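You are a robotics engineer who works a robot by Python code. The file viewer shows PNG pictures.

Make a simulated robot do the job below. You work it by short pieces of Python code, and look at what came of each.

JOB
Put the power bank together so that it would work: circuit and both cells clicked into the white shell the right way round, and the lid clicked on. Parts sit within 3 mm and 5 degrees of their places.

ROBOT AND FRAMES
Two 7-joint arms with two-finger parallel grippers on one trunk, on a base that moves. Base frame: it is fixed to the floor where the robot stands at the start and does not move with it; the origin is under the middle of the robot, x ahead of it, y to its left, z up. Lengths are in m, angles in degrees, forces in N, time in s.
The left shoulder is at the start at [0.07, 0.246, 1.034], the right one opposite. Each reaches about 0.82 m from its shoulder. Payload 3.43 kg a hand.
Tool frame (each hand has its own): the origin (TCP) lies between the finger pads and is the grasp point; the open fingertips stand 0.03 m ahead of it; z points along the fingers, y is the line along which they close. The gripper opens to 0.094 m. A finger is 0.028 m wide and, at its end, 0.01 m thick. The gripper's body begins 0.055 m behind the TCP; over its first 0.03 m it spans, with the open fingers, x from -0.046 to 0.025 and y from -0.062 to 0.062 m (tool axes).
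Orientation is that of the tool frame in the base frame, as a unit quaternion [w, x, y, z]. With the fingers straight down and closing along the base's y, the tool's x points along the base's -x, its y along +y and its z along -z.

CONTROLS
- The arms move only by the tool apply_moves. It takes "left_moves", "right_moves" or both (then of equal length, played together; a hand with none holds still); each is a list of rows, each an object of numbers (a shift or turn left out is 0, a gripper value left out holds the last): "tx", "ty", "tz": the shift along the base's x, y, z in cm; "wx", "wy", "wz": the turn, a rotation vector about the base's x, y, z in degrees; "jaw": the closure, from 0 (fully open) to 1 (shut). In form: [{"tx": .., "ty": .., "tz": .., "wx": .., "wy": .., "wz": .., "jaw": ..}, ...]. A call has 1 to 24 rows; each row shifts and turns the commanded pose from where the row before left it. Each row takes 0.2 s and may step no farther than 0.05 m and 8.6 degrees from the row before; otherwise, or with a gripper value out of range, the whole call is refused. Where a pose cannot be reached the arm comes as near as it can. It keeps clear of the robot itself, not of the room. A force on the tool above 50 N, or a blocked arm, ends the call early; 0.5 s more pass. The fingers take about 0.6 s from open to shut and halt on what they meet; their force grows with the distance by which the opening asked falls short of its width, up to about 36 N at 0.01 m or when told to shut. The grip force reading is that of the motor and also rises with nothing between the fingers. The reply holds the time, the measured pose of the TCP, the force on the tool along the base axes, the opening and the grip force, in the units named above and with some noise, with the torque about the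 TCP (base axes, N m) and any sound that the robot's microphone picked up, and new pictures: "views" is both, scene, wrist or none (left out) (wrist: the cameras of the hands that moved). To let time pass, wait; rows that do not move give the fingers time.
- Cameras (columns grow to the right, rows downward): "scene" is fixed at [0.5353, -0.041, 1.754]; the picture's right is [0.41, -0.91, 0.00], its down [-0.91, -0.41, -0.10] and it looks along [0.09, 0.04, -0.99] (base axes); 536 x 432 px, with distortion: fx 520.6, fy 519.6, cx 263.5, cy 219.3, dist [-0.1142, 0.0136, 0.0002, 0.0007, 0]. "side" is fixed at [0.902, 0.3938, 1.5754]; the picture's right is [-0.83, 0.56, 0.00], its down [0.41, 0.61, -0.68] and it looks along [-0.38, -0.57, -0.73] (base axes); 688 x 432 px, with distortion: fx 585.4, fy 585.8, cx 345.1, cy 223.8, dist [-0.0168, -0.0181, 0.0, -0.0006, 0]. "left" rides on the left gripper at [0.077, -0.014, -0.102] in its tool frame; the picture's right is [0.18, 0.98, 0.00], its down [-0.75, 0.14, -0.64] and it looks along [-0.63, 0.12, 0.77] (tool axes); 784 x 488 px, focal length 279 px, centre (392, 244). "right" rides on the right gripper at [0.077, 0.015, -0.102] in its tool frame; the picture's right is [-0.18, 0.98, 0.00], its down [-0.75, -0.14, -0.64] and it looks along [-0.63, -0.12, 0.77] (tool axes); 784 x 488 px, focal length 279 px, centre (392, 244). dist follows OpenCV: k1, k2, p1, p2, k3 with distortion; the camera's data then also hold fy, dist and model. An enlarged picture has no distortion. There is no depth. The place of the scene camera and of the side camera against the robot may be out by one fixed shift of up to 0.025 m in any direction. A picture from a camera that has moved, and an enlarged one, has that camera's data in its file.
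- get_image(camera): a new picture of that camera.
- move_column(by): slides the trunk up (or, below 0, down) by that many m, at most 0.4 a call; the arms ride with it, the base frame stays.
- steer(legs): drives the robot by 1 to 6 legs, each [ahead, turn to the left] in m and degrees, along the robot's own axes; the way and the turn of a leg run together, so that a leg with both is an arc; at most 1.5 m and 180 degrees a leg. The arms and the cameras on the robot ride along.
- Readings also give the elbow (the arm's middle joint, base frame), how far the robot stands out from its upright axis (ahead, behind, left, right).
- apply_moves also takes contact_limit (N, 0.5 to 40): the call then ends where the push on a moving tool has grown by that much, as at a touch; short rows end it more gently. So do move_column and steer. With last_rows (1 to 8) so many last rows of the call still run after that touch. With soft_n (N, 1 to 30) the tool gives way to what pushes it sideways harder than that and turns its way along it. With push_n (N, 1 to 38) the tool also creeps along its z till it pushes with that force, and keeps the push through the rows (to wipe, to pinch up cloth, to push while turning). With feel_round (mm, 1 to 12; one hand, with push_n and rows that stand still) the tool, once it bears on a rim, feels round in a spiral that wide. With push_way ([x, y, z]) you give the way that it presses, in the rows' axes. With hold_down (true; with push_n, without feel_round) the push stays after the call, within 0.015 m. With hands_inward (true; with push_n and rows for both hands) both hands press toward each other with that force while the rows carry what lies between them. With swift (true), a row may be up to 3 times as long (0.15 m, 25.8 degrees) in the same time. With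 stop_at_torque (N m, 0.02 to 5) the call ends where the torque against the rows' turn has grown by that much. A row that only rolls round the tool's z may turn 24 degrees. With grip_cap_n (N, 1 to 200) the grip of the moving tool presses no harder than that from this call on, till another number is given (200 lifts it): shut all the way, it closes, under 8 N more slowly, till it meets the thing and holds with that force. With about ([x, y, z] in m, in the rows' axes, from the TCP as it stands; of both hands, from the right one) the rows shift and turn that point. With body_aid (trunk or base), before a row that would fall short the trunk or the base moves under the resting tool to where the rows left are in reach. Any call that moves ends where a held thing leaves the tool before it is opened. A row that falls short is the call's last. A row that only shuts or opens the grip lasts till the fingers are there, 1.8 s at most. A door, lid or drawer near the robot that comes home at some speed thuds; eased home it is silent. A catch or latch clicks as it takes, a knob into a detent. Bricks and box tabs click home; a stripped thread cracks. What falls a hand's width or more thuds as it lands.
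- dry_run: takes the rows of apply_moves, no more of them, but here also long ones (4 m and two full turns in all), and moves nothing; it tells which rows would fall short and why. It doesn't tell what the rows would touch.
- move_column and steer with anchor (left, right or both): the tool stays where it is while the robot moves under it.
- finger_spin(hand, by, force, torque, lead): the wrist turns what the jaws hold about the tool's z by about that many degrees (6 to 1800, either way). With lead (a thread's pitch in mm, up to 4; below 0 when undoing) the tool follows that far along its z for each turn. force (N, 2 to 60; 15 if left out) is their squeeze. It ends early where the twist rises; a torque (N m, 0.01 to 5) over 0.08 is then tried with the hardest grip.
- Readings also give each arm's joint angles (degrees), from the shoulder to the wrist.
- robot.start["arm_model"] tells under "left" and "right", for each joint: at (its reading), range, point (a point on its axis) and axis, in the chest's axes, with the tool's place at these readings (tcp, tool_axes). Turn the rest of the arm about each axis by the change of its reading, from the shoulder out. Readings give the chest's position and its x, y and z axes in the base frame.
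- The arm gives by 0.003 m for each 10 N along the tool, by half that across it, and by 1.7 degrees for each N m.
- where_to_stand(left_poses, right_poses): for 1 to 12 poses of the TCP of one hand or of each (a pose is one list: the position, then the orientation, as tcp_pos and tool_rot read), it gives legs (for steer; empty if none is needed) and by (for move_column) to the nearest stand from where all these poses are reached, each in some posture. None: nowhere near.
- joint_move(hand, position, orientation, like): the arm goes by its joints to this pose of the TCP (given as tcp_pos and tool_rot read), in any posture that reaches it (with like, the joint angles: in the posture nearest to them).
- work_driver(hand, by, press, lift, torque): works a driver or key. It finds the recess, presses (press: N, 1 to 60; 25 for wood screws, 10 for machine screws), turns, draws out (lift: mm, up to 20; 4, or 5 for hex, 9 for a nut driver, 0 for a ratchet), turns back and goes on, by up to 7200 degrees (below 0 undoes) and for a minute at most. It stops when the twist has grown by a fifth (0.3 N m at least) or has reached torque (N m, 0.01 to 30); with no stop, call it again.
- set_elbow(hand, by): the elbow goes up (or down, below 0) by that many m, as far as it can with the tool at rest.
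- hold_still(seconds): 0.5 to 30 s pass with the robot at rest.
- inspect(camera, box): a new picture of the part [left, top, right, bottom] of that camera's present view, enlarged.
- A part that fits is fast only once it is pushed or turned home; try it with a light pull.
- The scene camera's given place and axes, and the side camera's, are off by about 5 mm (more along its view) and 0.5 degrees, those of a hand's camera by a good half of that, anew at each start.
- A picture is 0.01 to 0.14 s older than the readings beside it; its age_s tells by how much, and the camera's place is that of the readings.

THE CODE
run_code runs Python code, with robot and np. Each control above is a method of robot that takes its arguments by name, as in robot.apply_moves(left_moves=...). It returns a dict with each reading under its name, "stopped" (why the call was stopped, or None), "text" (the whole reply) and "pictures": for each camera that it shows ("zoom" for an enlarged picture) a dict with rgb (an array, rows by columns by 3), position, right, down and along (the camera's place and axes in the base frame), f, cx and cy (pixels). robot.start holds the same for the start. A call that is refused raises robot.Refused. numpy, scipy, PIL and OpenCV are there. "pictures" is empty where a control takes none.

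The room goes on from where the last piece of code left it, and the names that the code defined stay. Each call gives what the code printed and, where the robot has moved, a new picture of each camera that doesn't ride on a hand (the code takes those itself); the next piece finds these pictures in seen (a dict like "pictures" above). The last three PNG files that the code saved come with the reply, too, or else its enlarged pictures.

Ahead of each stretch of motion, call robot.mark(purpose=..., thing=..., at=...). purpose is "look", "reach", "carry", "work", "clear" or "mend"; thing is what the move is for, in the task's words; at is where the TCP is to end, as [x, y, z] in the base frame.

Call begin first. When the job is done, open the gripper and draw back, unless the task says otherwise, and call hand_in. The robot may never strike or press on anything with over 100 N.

Request:
begin()

```text
The code runs in /workdir/runs/start0.
time: 0.0
left_tcp_pos: [0.503, 0.2603, 1.1445]
left_tool_rot: [0.0, 0.0, 1.0, 0.0]
left_force: [-0.9, 0.1, 0.3]
left_wrist_torque: [0.03, 0.0, 0.03]
left_finger_gap: 0.094
left_grip_force: 0.1
left_joint angles: [164.4, 15.6, 15.7, 76.7, 17.7, -111.7, 47.5]
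left_elbow: [0.1707, 0.317, 1.2959]
right_tcp_pos: [0.3795, -0.1894, 1.0744]
right_tool_rot: [0.001, -0.001, 1.0, 0.001]
right_force: [-0.2, 0.1, -0.5]
right_wrist_torque: [-0.03, -0.01, -0.01]
right_finger_gap: 0.0939
right_grip_force: 0.0
right_joint angles: [169.4, 40.6, 41.0, 114.3, -3.9, -105.3, 79.5]
right_elbow: [0.1374, -0.4201, 1.258]
trunk travel left (down, up): [-0.614, 0.226]
robot x, y, heading: [-0.0038, 0.0014, -0.2]
stands out: [0.563, 0.272, 0.382, 0.498]
chest position: [0.0002, -0.0005, 1.0336]
chest axes: [[1.0, 0.0, -0.0001], [0.0, 1.0, 0.0], [0.0001, 0.0, 1.0]]
at 0 s; pictures: scene, side
```

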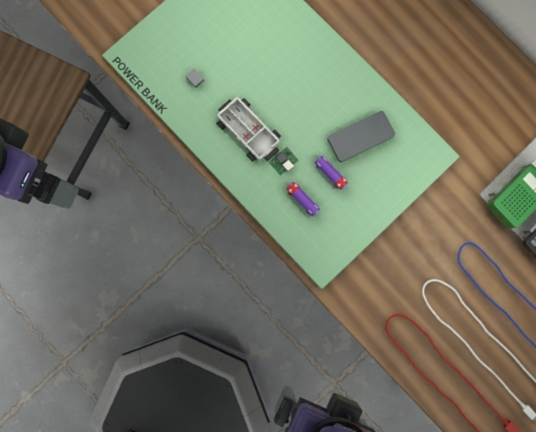

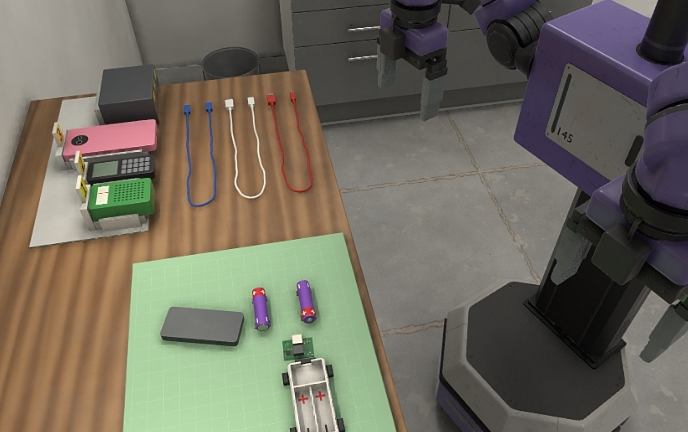

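```python
from PIL import Image
print(robot.start.keys())
def sv(p,name): Image.fromarray(p['rgb']).save(name)
def cam(p): return {k:v for k,v in p.items() if k!='rgb'}
for k,p in robot.start['pictures'].items(): print(k,cam(p))
z1=robot.inspect(camera='scene',box=[205,85,315,185])['pictures']['zoom']; sv(z1,'z1.png'); print(cam(z1),z1['rgb'].shape)
z2=robot.inspect(camera='side',box=[255,325,375,432])['pictures']['zoom']; sv(z2,'z2.png'); print(cam(z2),z2['rgb'].shape)
z3=robot.inspect(camera='scene',box=[270,100,410,230])['pictures']['zoom']; sv(z3,'z3.png')
print(robot.start['arm_model'])
```

```text
dict_keys(['stopped', 'text', 'time', 'left_tcp_pos', 'left_tool_rot', 'left_force', 'left_wrist_torque', 'left_finger_gap', 'left_grip_force', 'left_joint angles', 'left_elbow', 'right_tcp_pos', 'right_tool_rot', 'right_force', 'right_wrist_torque', 'right_finger_gap', 'right_grip_force', 'right_joint angles', 'right_elbow', 'trunk travel left (down, up)', 'robot x, y, heading', 'stands out', 'chest position', 'chest axes', 'pictures', 'arm_model'])
scene {'position': array([ 0.5353, -0.041 ,  1.754 ]), 'right': array([ 0.4134, -0.9105,  0.    ]), 'down': array([-0.9058, -0.4113, -0.102 ]), 'along': array([ 0.0929,  0.0422, -0.9948]), 'f': 520.6, 'cx': 263.5, 'cy': 219.3, 'fy': 519.6, 'dist': array([-0.1142,  0.0136,  0.0002,  0.0007,  0.    ]), 'model': 'radial', 'age_s': 0.101}
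right {'position': array([ 0.3021, -0.1756,  1.1759]), 'right': array([0.1822, 0.9833, 0.0014]), 'down': array([ 0.753 , -0.1404,  0.6428]), 'along': array([ 0.6323, -0.1161, -0.766 ]), 'f': 278.7, 'cx': 392.0, 'cy': 244.0, 'age_s': 0.102}
left {'position': array([0.425 , 0.2458, 1.2459]), 'right': array([-0.183 ,  0.9831, -0.0013]), 'down': array([0.7537, 0.1411, 0.642 ]), 'along': array([ 0.6314,  0.1165, -0.7668]), 'f': 278.7, 'cx': 392.0, 'cy': 244.0, 'age_s': 0.076}
side {'position': array([0.902 , 0.3938, 1.5754]), 'right': array([-0.8301,  0.5576,  0.    ]), 'down': array([ 0.4073,  0.6063, -0.683 ]), 'along': array([-0.3809, -0.567 , -0.7304]), 'f': 585.4, 'cx': 345.1, 'cy': 223.8, 'fy': 585.8, 'dist': array([-0.0168, -0.0181,  0.    , -0.0006,  0.    ]), 'model': 'radial', 'age_s': 0.104}
{'position': array([ 0.5353, -0.041 ,  1.754 ]), 'right': array([ 0.4134, -0.9105,  0.    ]), 'down': array([-0.9058, -0.4113, -0.102 ]), 'along': array([ 0.0929,  0.0422, -0.9948]), 'f': 2226.2, 'cx': 283.2, 'cy': 580.6, 'age_s': 0.101} (434, 536, 3)
{'position': array([0.902 , 0.3938, 1.5754]), 'right': array([-0.8301,  0.5576,  0.    ]), 'down': array([ 0.4073,  0.6063, -0.683 ]), 'along': array([-0.3809, -0.567 , -0.7304]), 'f': 2360.0, 'cx': 465.3, 'cy': -408.0, 'age_s': 0.104} (433, 688, 3)
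{'left': {'at': [164.35, 15.55, 15.67, 76.74, 17.66, -111.75, 47.49], 'range': [[-66.0, 170.0], [-23.0, 147.0], [-147.0, 147.0], [2.0, 144.0], [-164.0, 164.0], [-164.0, 164.0], [-172.0, 172.0]], 'point': [[0.0699, 0.1771, 0.0001], [0.0699, 0.2463, 0.0001], [0.0924, 0.2696, 0.0807], [0.1732, 0.3162, 0.2631], [0.2792, 0.3052, 0.2941], [0.5024, 0.2616, 0.3005], [0.5024, 0.2616, 0.2455]], 'axis': [[0.0, -1.0, 0.0], [-0.963, 0.0, 0.2696], [-0.2597, -0.2681, -0.9277], [0.1905, 0.9276, -0.3214], [-0.981, 0.1917, -0.028], [-0.6385, -0.5853, 0.4998], [-0.0004, -0.0001, 1.0]], 'slides': [False, False, False, False, False, False, False], 'tcp': [0.5024, 0.2616, 0.1105], 'tool_axes': [[-1.0, -0.0001, -0.0004], [-0.0001, 1.0, 0.0001], [0.0004, 0.0001, -1.0]]}, 'right': {'at': [169.41, 40.6, 41.05, 114.34, -3.94, -105.26, 79.47], 'range': [[-66.0, 170.0], [-23.0, 147.0], [-147.0, 147.0], [2.0, 144.0], [-164.0, 164.0], [-164.0, 164.0], [-172.0, 172.0]], 'point': [[0.0699, -0.1771, 0.0001], [0.0699, -0.2463, 0.0001], [0.082, -0.3028, 0.0649], [0.1346, -0.4199, 0.2245], [0.2221, -0.354, 0.2427], [0.3789, -0.1897, 0.2311], [0.379, -0.1897, 0.1761]], 'axis': [[0.0, -1.0, 0.0], [0.983, 0.0, -0.1836], [0.1394, -0.6507, 0.7464], [-0.5555, 0.5726, 0.603], [0.6894, 0.7225, -0.0511], [0.8523, -0.1563, -0.4991], [0.0015, 0.001, -1.0]], 'slides': [False, False, False, False, False, False, False], 'tcp': [0.3792, -0.1895, 0.0411], 'tool_axes': [[-1.0, -0.0017, -0.0015], [-0.0017, 1.0, 0.001], [0.0015, 0.001, -1.0]]}}
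at 0 s; pictures: z1.png, z2.png, z3.png
```

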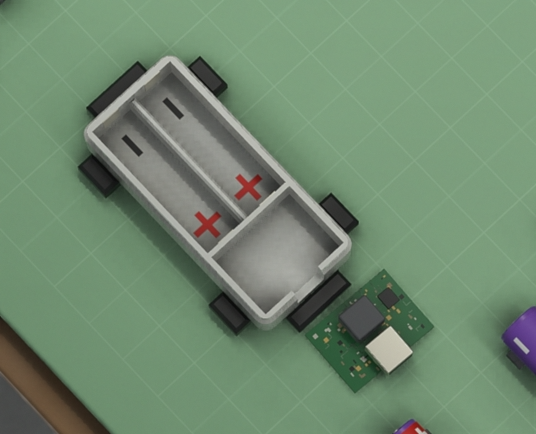

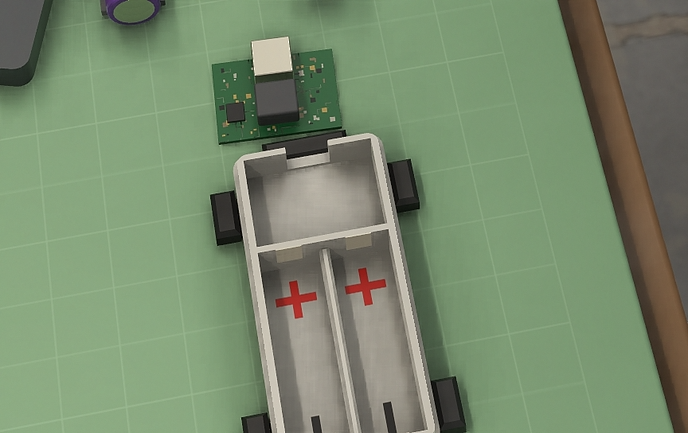

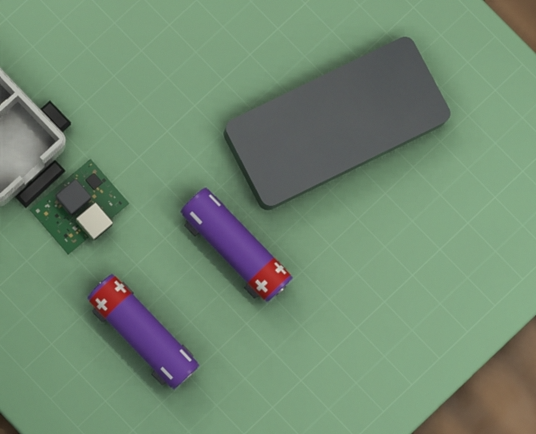

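```python
z4=robot.inspect(camera='side',box=[150,265,335,375])['pictures']['zoom']; sv(z4,'z4.png')
sv(robot.start['pictures']['left'],'l.png'); sv(robot.start['pictures']['right'],'r.png')
```

```text
at 0 s; pictures: z4.png, l.png, r.png
```

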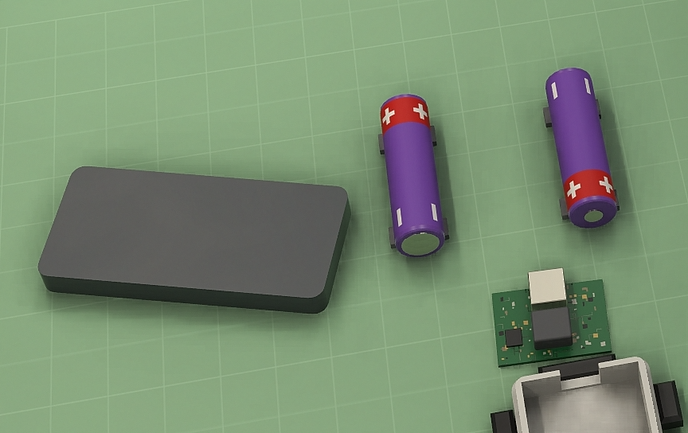

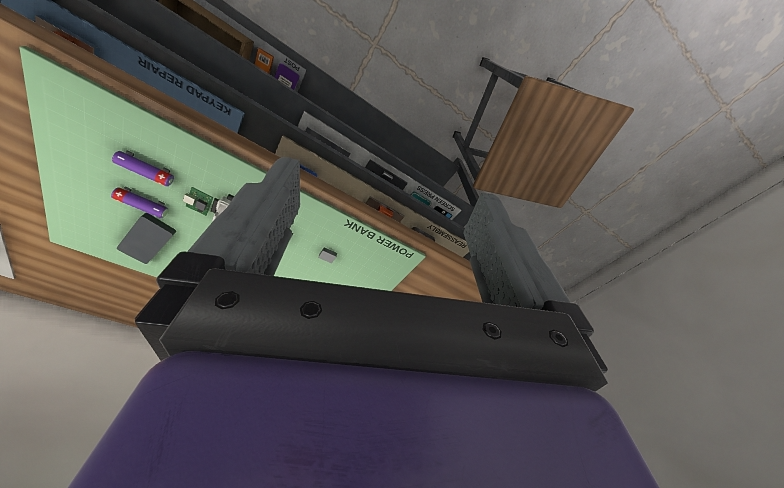

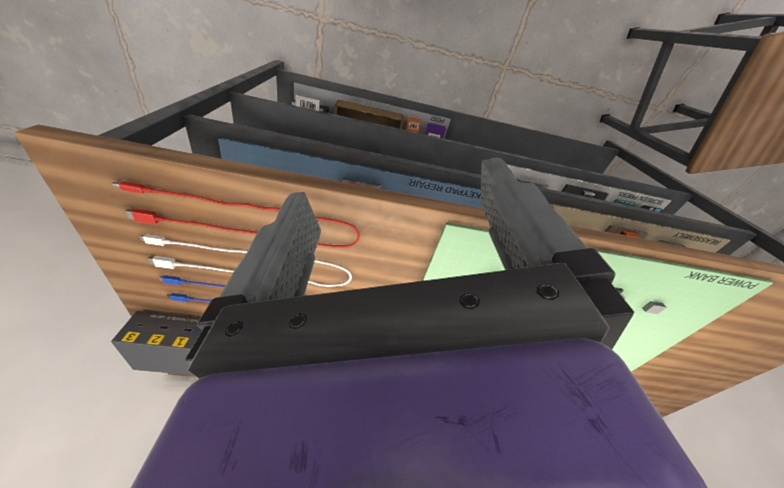

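```python
def insp(c,box,name=None):
    z=robot.inspect(camera=c,box=box)['pictures']['zoom']
    if name: sv(z,name)
    return z
z5=insp('scene',[160,45,235,105],'z5.png')
z6=insp('left',[100,135,240,275],'z6.png')
z7=insp('left',[290,225,370,280],'z7.png')
```

```text
at 0 s; pictures: z5.png, z6.png, z7.png
```

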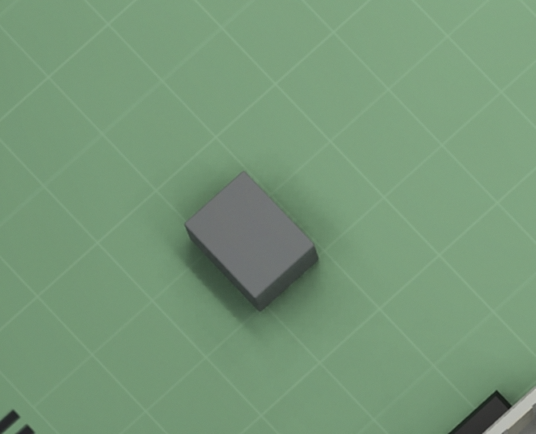

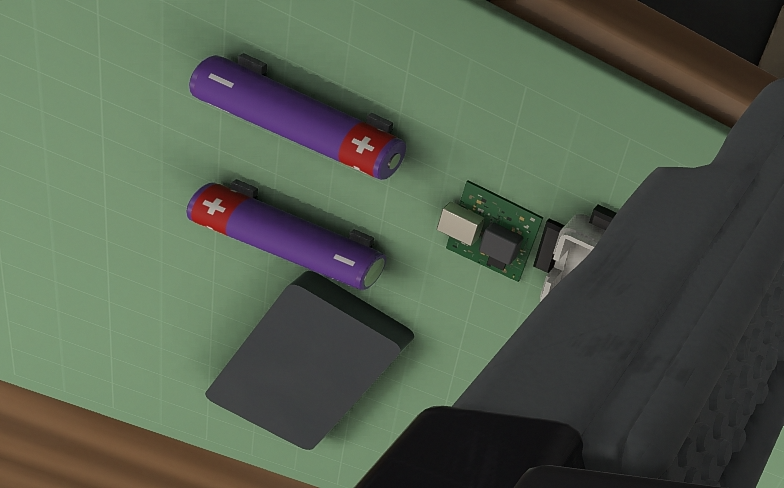

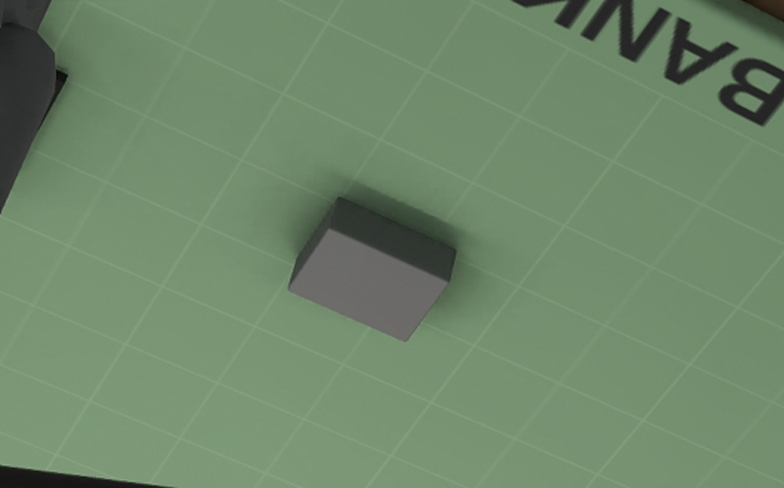

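```python
import cv2
from scipy.spatial.transform import Rotation as Rot
np.set_printoptions(precision=4,suppress=True,linewidth=150)
def ray(p,u,v):
    if 'dist' in p:
        K=np.array([[p['f'],0,p['cx']],[0,p.get('fy',p['f']),p['cy']],[0,0,1]])
        x,y=cv2.undistortPoints(np.array([[[u,v]]],float),K,np.array(p['dist'],float))[0,0]
    else:
        x,y=(u-p['cx'])/p['f'],(v-p['cy'])/p['f']
    d=p['right']*x+p['down']*y+p['along']
    return np.array(p['position']),d/np.linalg.norm(d)
def tri(*obs):
    A=np.zeros((3,3));b=np.zeros(3);rs=[]
    for p,u,v in obs:
        o,d=ray(p,u,v);M=np.eye(3)-np.outer(d,d);A+=M;b+=M@o;rs.append((o,M))
    X=np.linalg.solve(A,b)
    return X,[round(1000*float(np.linalg.norm(M@(X-o))),1) for o,M in rs]
def onz(p,u,v,z):
    o,d=ray(p,u,v);return o+d*(z-o[2])/d[2]
def proj(p,X):
    X=np.atleast_2d(X)-p['position']
    x=X@p['right']/(X@p['along']);y=X@p['down']/(X@p['along'])
    return np.c_[p['cx']+p['f']*x,p['cy']+p['f']*y]
print('board corners')
for a,b,c in [((385,269),(219,142),(519,280)),((434,327),(212,64),(446,247)),((357,392),(331,49),(467,182)),((305,331),(342,127),(543,218))]:
    print(tri((z1,*a),(z2,*b)),tri((z1,*a),(z6,*c)),tri((z2,*b),(z6,*c)))
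print('plus')
print(tri((z1,248,187),(z2,296,299)),tri((z1,207,224),(z2,365,286)))
print('port top')
print(tri((z1,389,351),(z2,271,56)),tri((z1,389,351),(z6,457,226)))
print('divider')
print(tri((z1,289,184),(z2,256,250)),tri((z1,212,256),(z2,391,227)))
print('lid')
for a,b in [((410,35),(36,274)),((453,121),(74,165)),((265,208),(351,187)),((222,125),(326,300))]:
    print(tri((z3,*a),(z4,*b)))
S=robot.start['pictures']
print('mat')
print(tri((S['scene'],321,288),(S['side'],343,234)),tri((S['scene'],459,156),(S['side'],133,263)))
print(tri((S['left'],20,47),(S['right'],446,225)),tri((S['left'],426,255),(S['right'],773,281)))
print(tri((S['scene'],103,55),(S['left'],426,255)))
```

```text
board corners
(array([0.747 , 0.0123, 0.8767]), [2.1, 2.1]) (array([0.7396, 0.0037, 0.8729]), [12.3, 12.3]) (array([ 0.7394, -0.005 ,  0.8563]), [6.7, 6.7])
(array([ 0.7338, -0.0154,  0.8761]), [2.0, 2.0]) (array([ 0.7254, -0.0236,  0.8746]), [12.3, 12.3]) (array([ 0.7258, -0.0334,  0.8566]), [7.0, 7.0])
(array([0.6969, 0.002 , 0.8758]), [2.1, 2.1]) (array([ 0.6887, -0.0058,  0.8744]), [11.9, 11.9]) (array([ 0.6879, -0.0149,  0.8568]), [6.8, 6.8])
(array([0.7104, 0.031 , 0.878 ]), [2.1, 2.1]) (array([0.7025, 0.0225, 0.8738]), [12.7, 12.7]) (array([0.7014, 0.0138, 0.8563]), [6.6, 6.6])
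plus
(array([0.7548, 0.0759, 0.879 ]), [1.7, 1.7]) (array([0.7343, 0.0844, 0.8791]), [1.5, 1.5])
port top
(array([ 0.7166, -0.0034,  0.8816]), [1.5, 1.5]) (array([ 0.7079, -0.0112,  0.881 ]), [12.0, 12.0])
divider
(array([0.7594, 0.06  , 0.891 ]), [1.8, 1.8]) (array([0.72  , 0.0763, 0.8901]), [2.4, 2.4])
lid
(array([ 0.8728, -0.1122,  0.8854]), [3.2, 3.2])
(array([ 0.8414, -0.1513,  0.8834]), [2.3, 2.3])
(array([ 0.758 , -0.0804,  0.8864]), [2.3, 2.3])
(array([ 0.7887, -0.0422,  0.8854]), [3.0, 3.0])
mat
(array([ 0.5502, -0.1393,  0.8685]), [1.8, 1.8]) (array([ 0.8574, -0.267 ,  0.8748]), [3.4, 3.4])
(array([ 0.5284, -0.1447,  0.8785]), [0.1, 0.1]) (array([0.7452, 0.3682, 0.8714]), [1.9, 1.9])
(array([0.7726, 0.3846, 0.8491]), [9.2, 9.2])
at 0 s; pictures: none, as the robot has not moved
```

```python
def big(p,name,k=2):
    im=Image.fromarray(p['rgb']); im.resize((im.width*k,im.height*k),Image.BICUBIC).save(name)
a1=insp('scene',[205,92,295,165]); big(a1,'a1.png')
a2=insp('side',[255,360,370,432]); big(a2,'a2.png')
a3=insp('side',[245,320,360,392]); big(a3,'a3.png')
```

```text
at 0 s; pictures: a1.png, a2.png, a3.png
```

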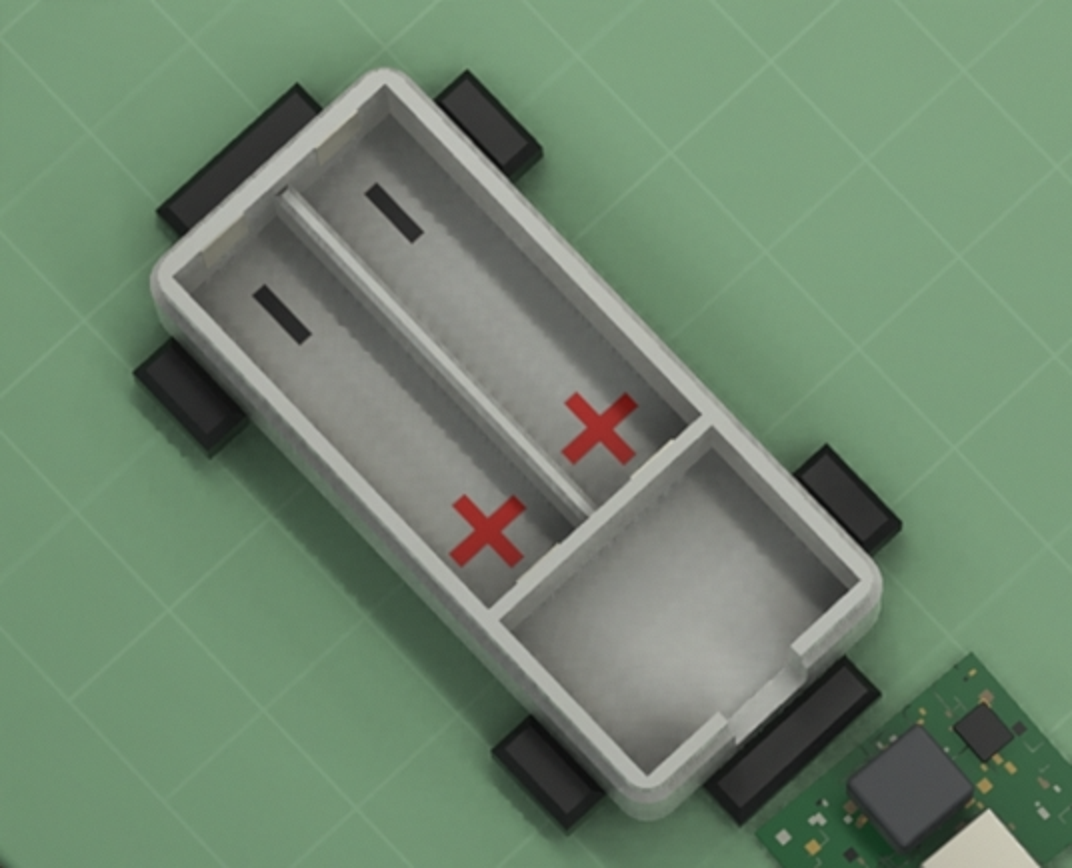

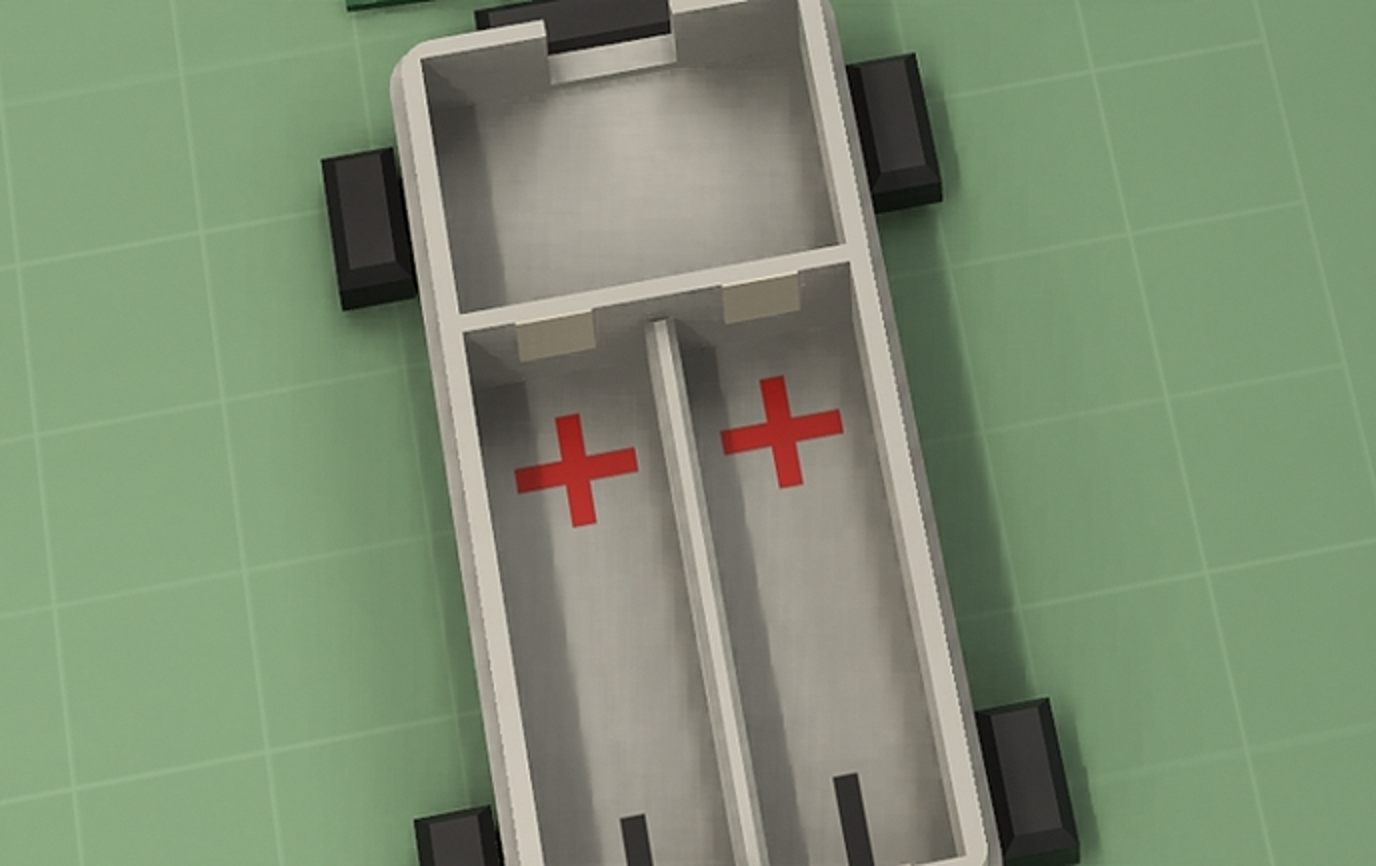

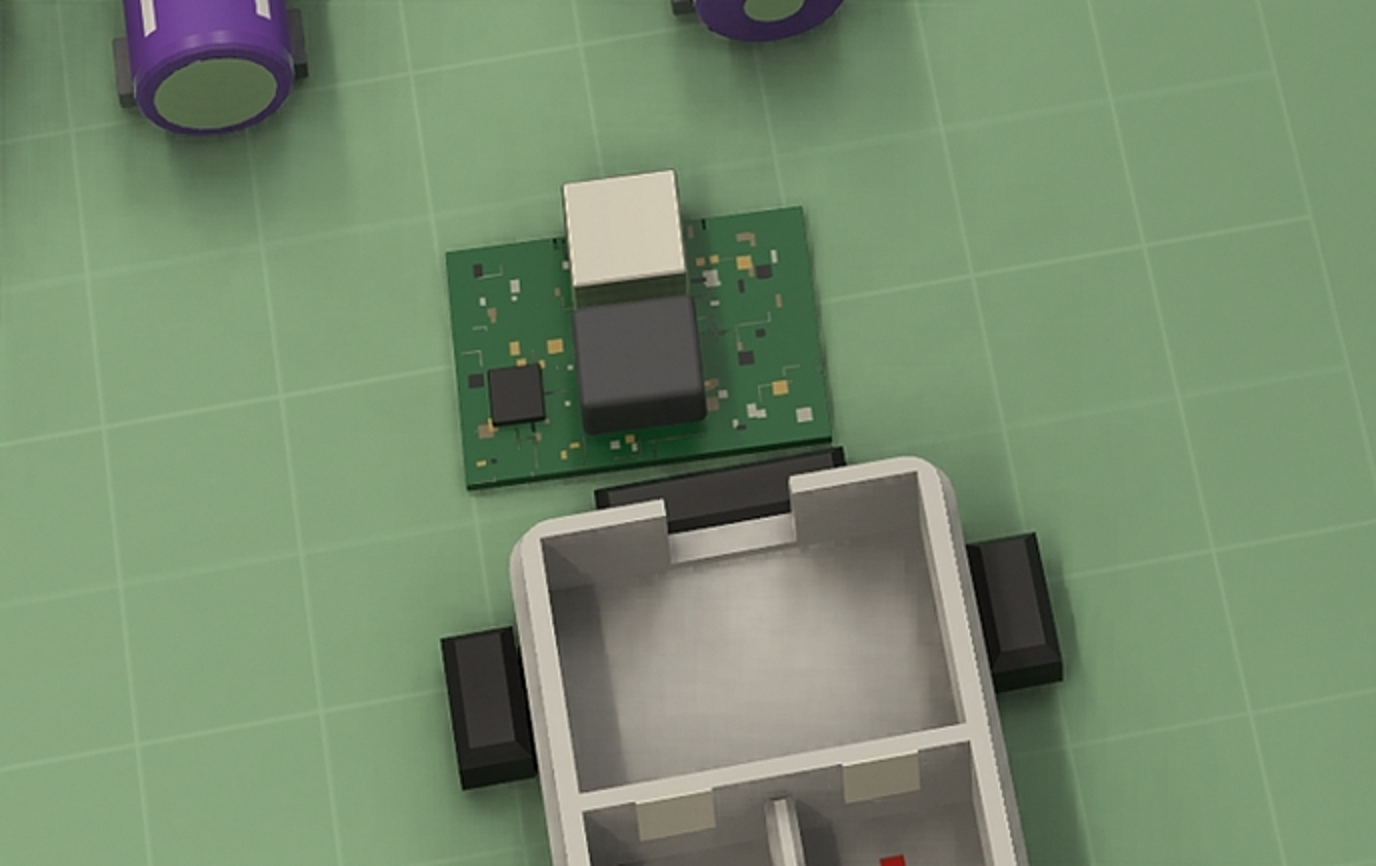

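```python
a4=insp('scene',[265,145,355,220]); big(a4,'a4.png')
a5=insp('scene',[318,100,408,173]); big(a5,'a5.png')
a6=insp('side',[228,270,343,342]); big(a6,'a6.png')
```

```text
at 0 s; pictures: a4.png, a5.png, a6.png
```

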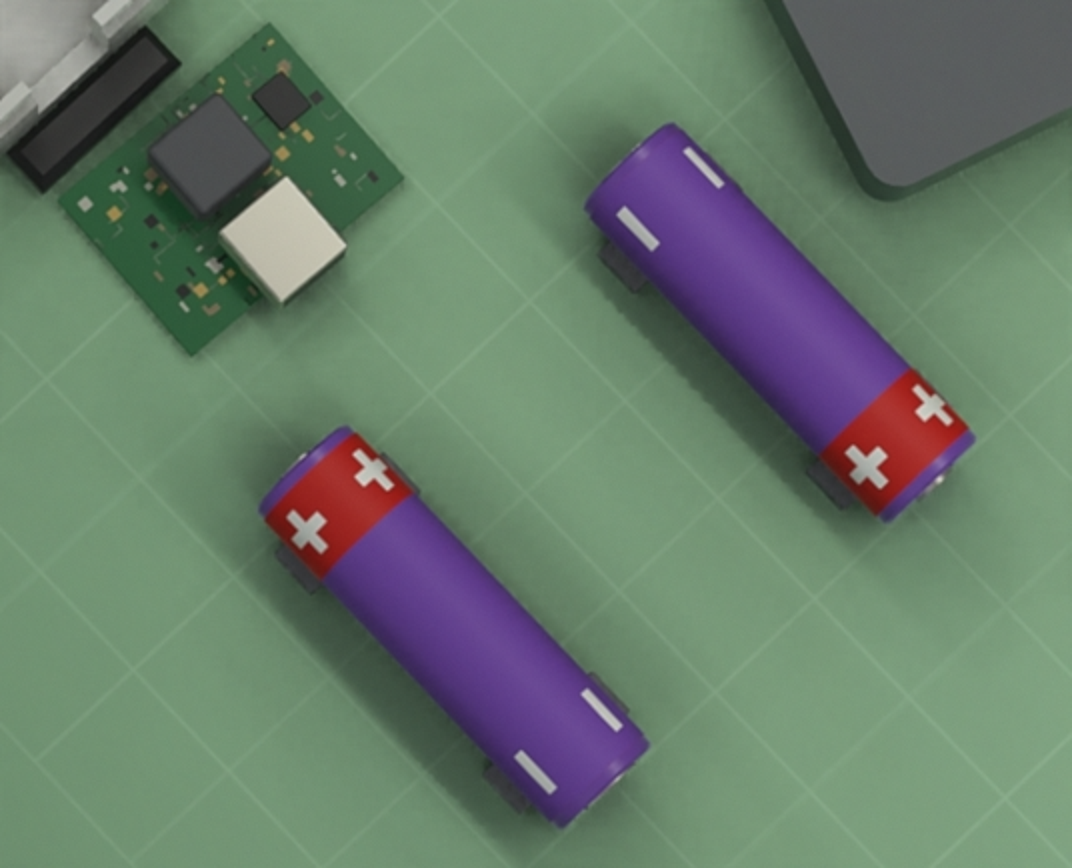

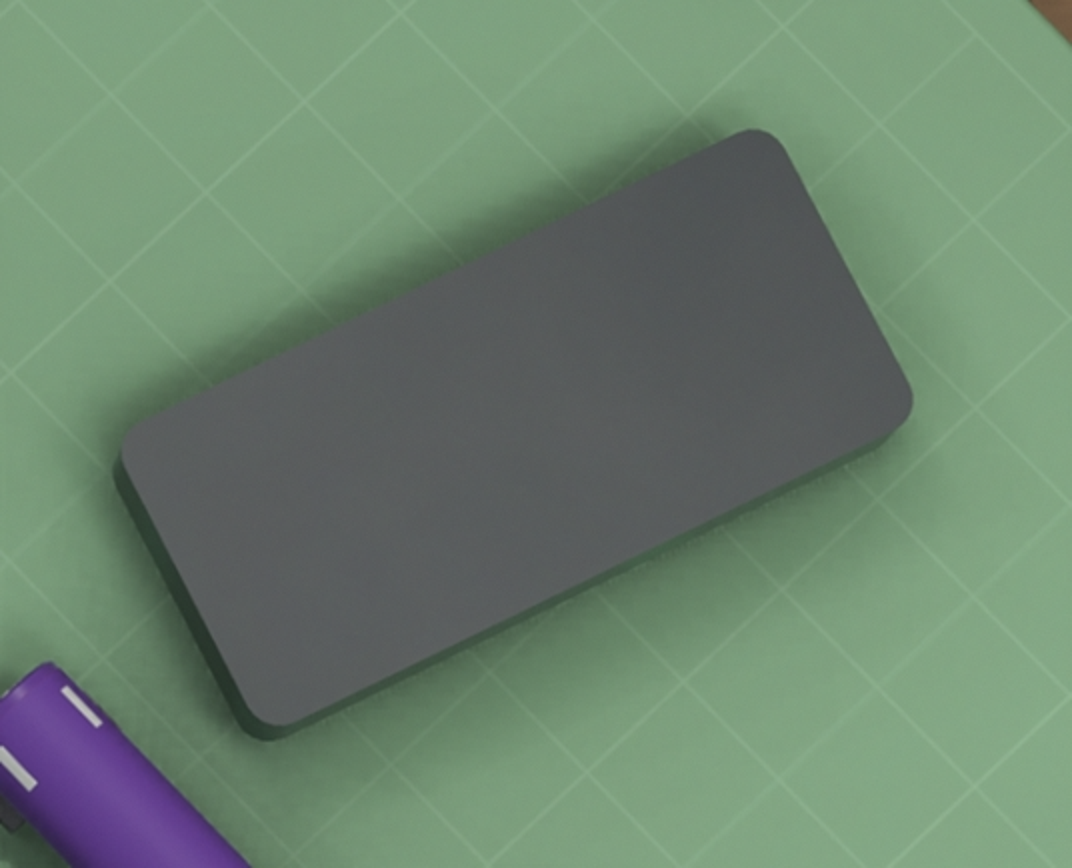

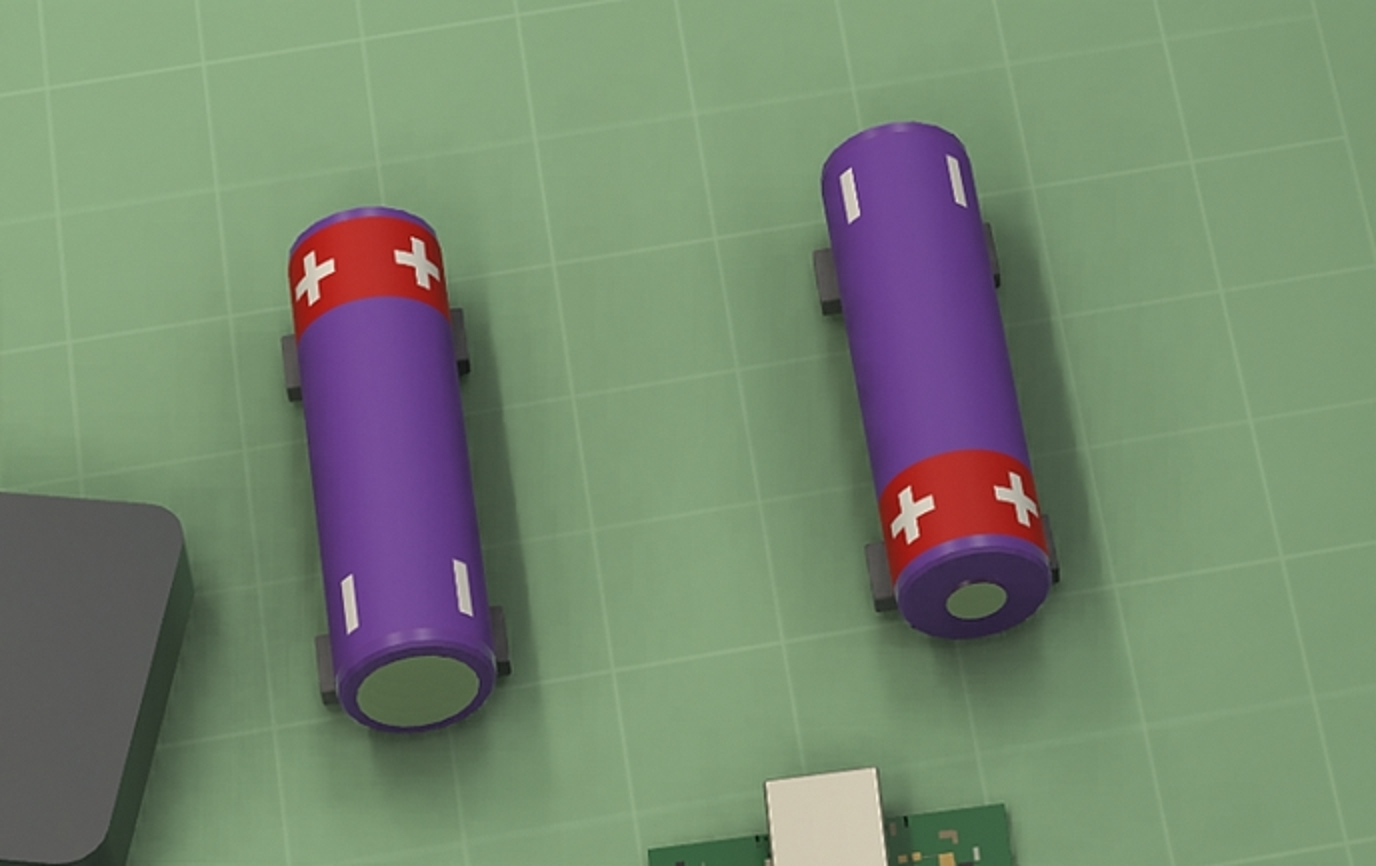

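```python
a7=insp('side',[145,290,260,362]); big(a7,'a7.png')
a8=insp('left',[105,143,235,224]); big(a8,'a8.png')
a9=insp('left',[200,140,580,330]); big(a9,'a9.png')
```

```text
at 0 s; pictures: a7.png, a8.png, a9.png
```

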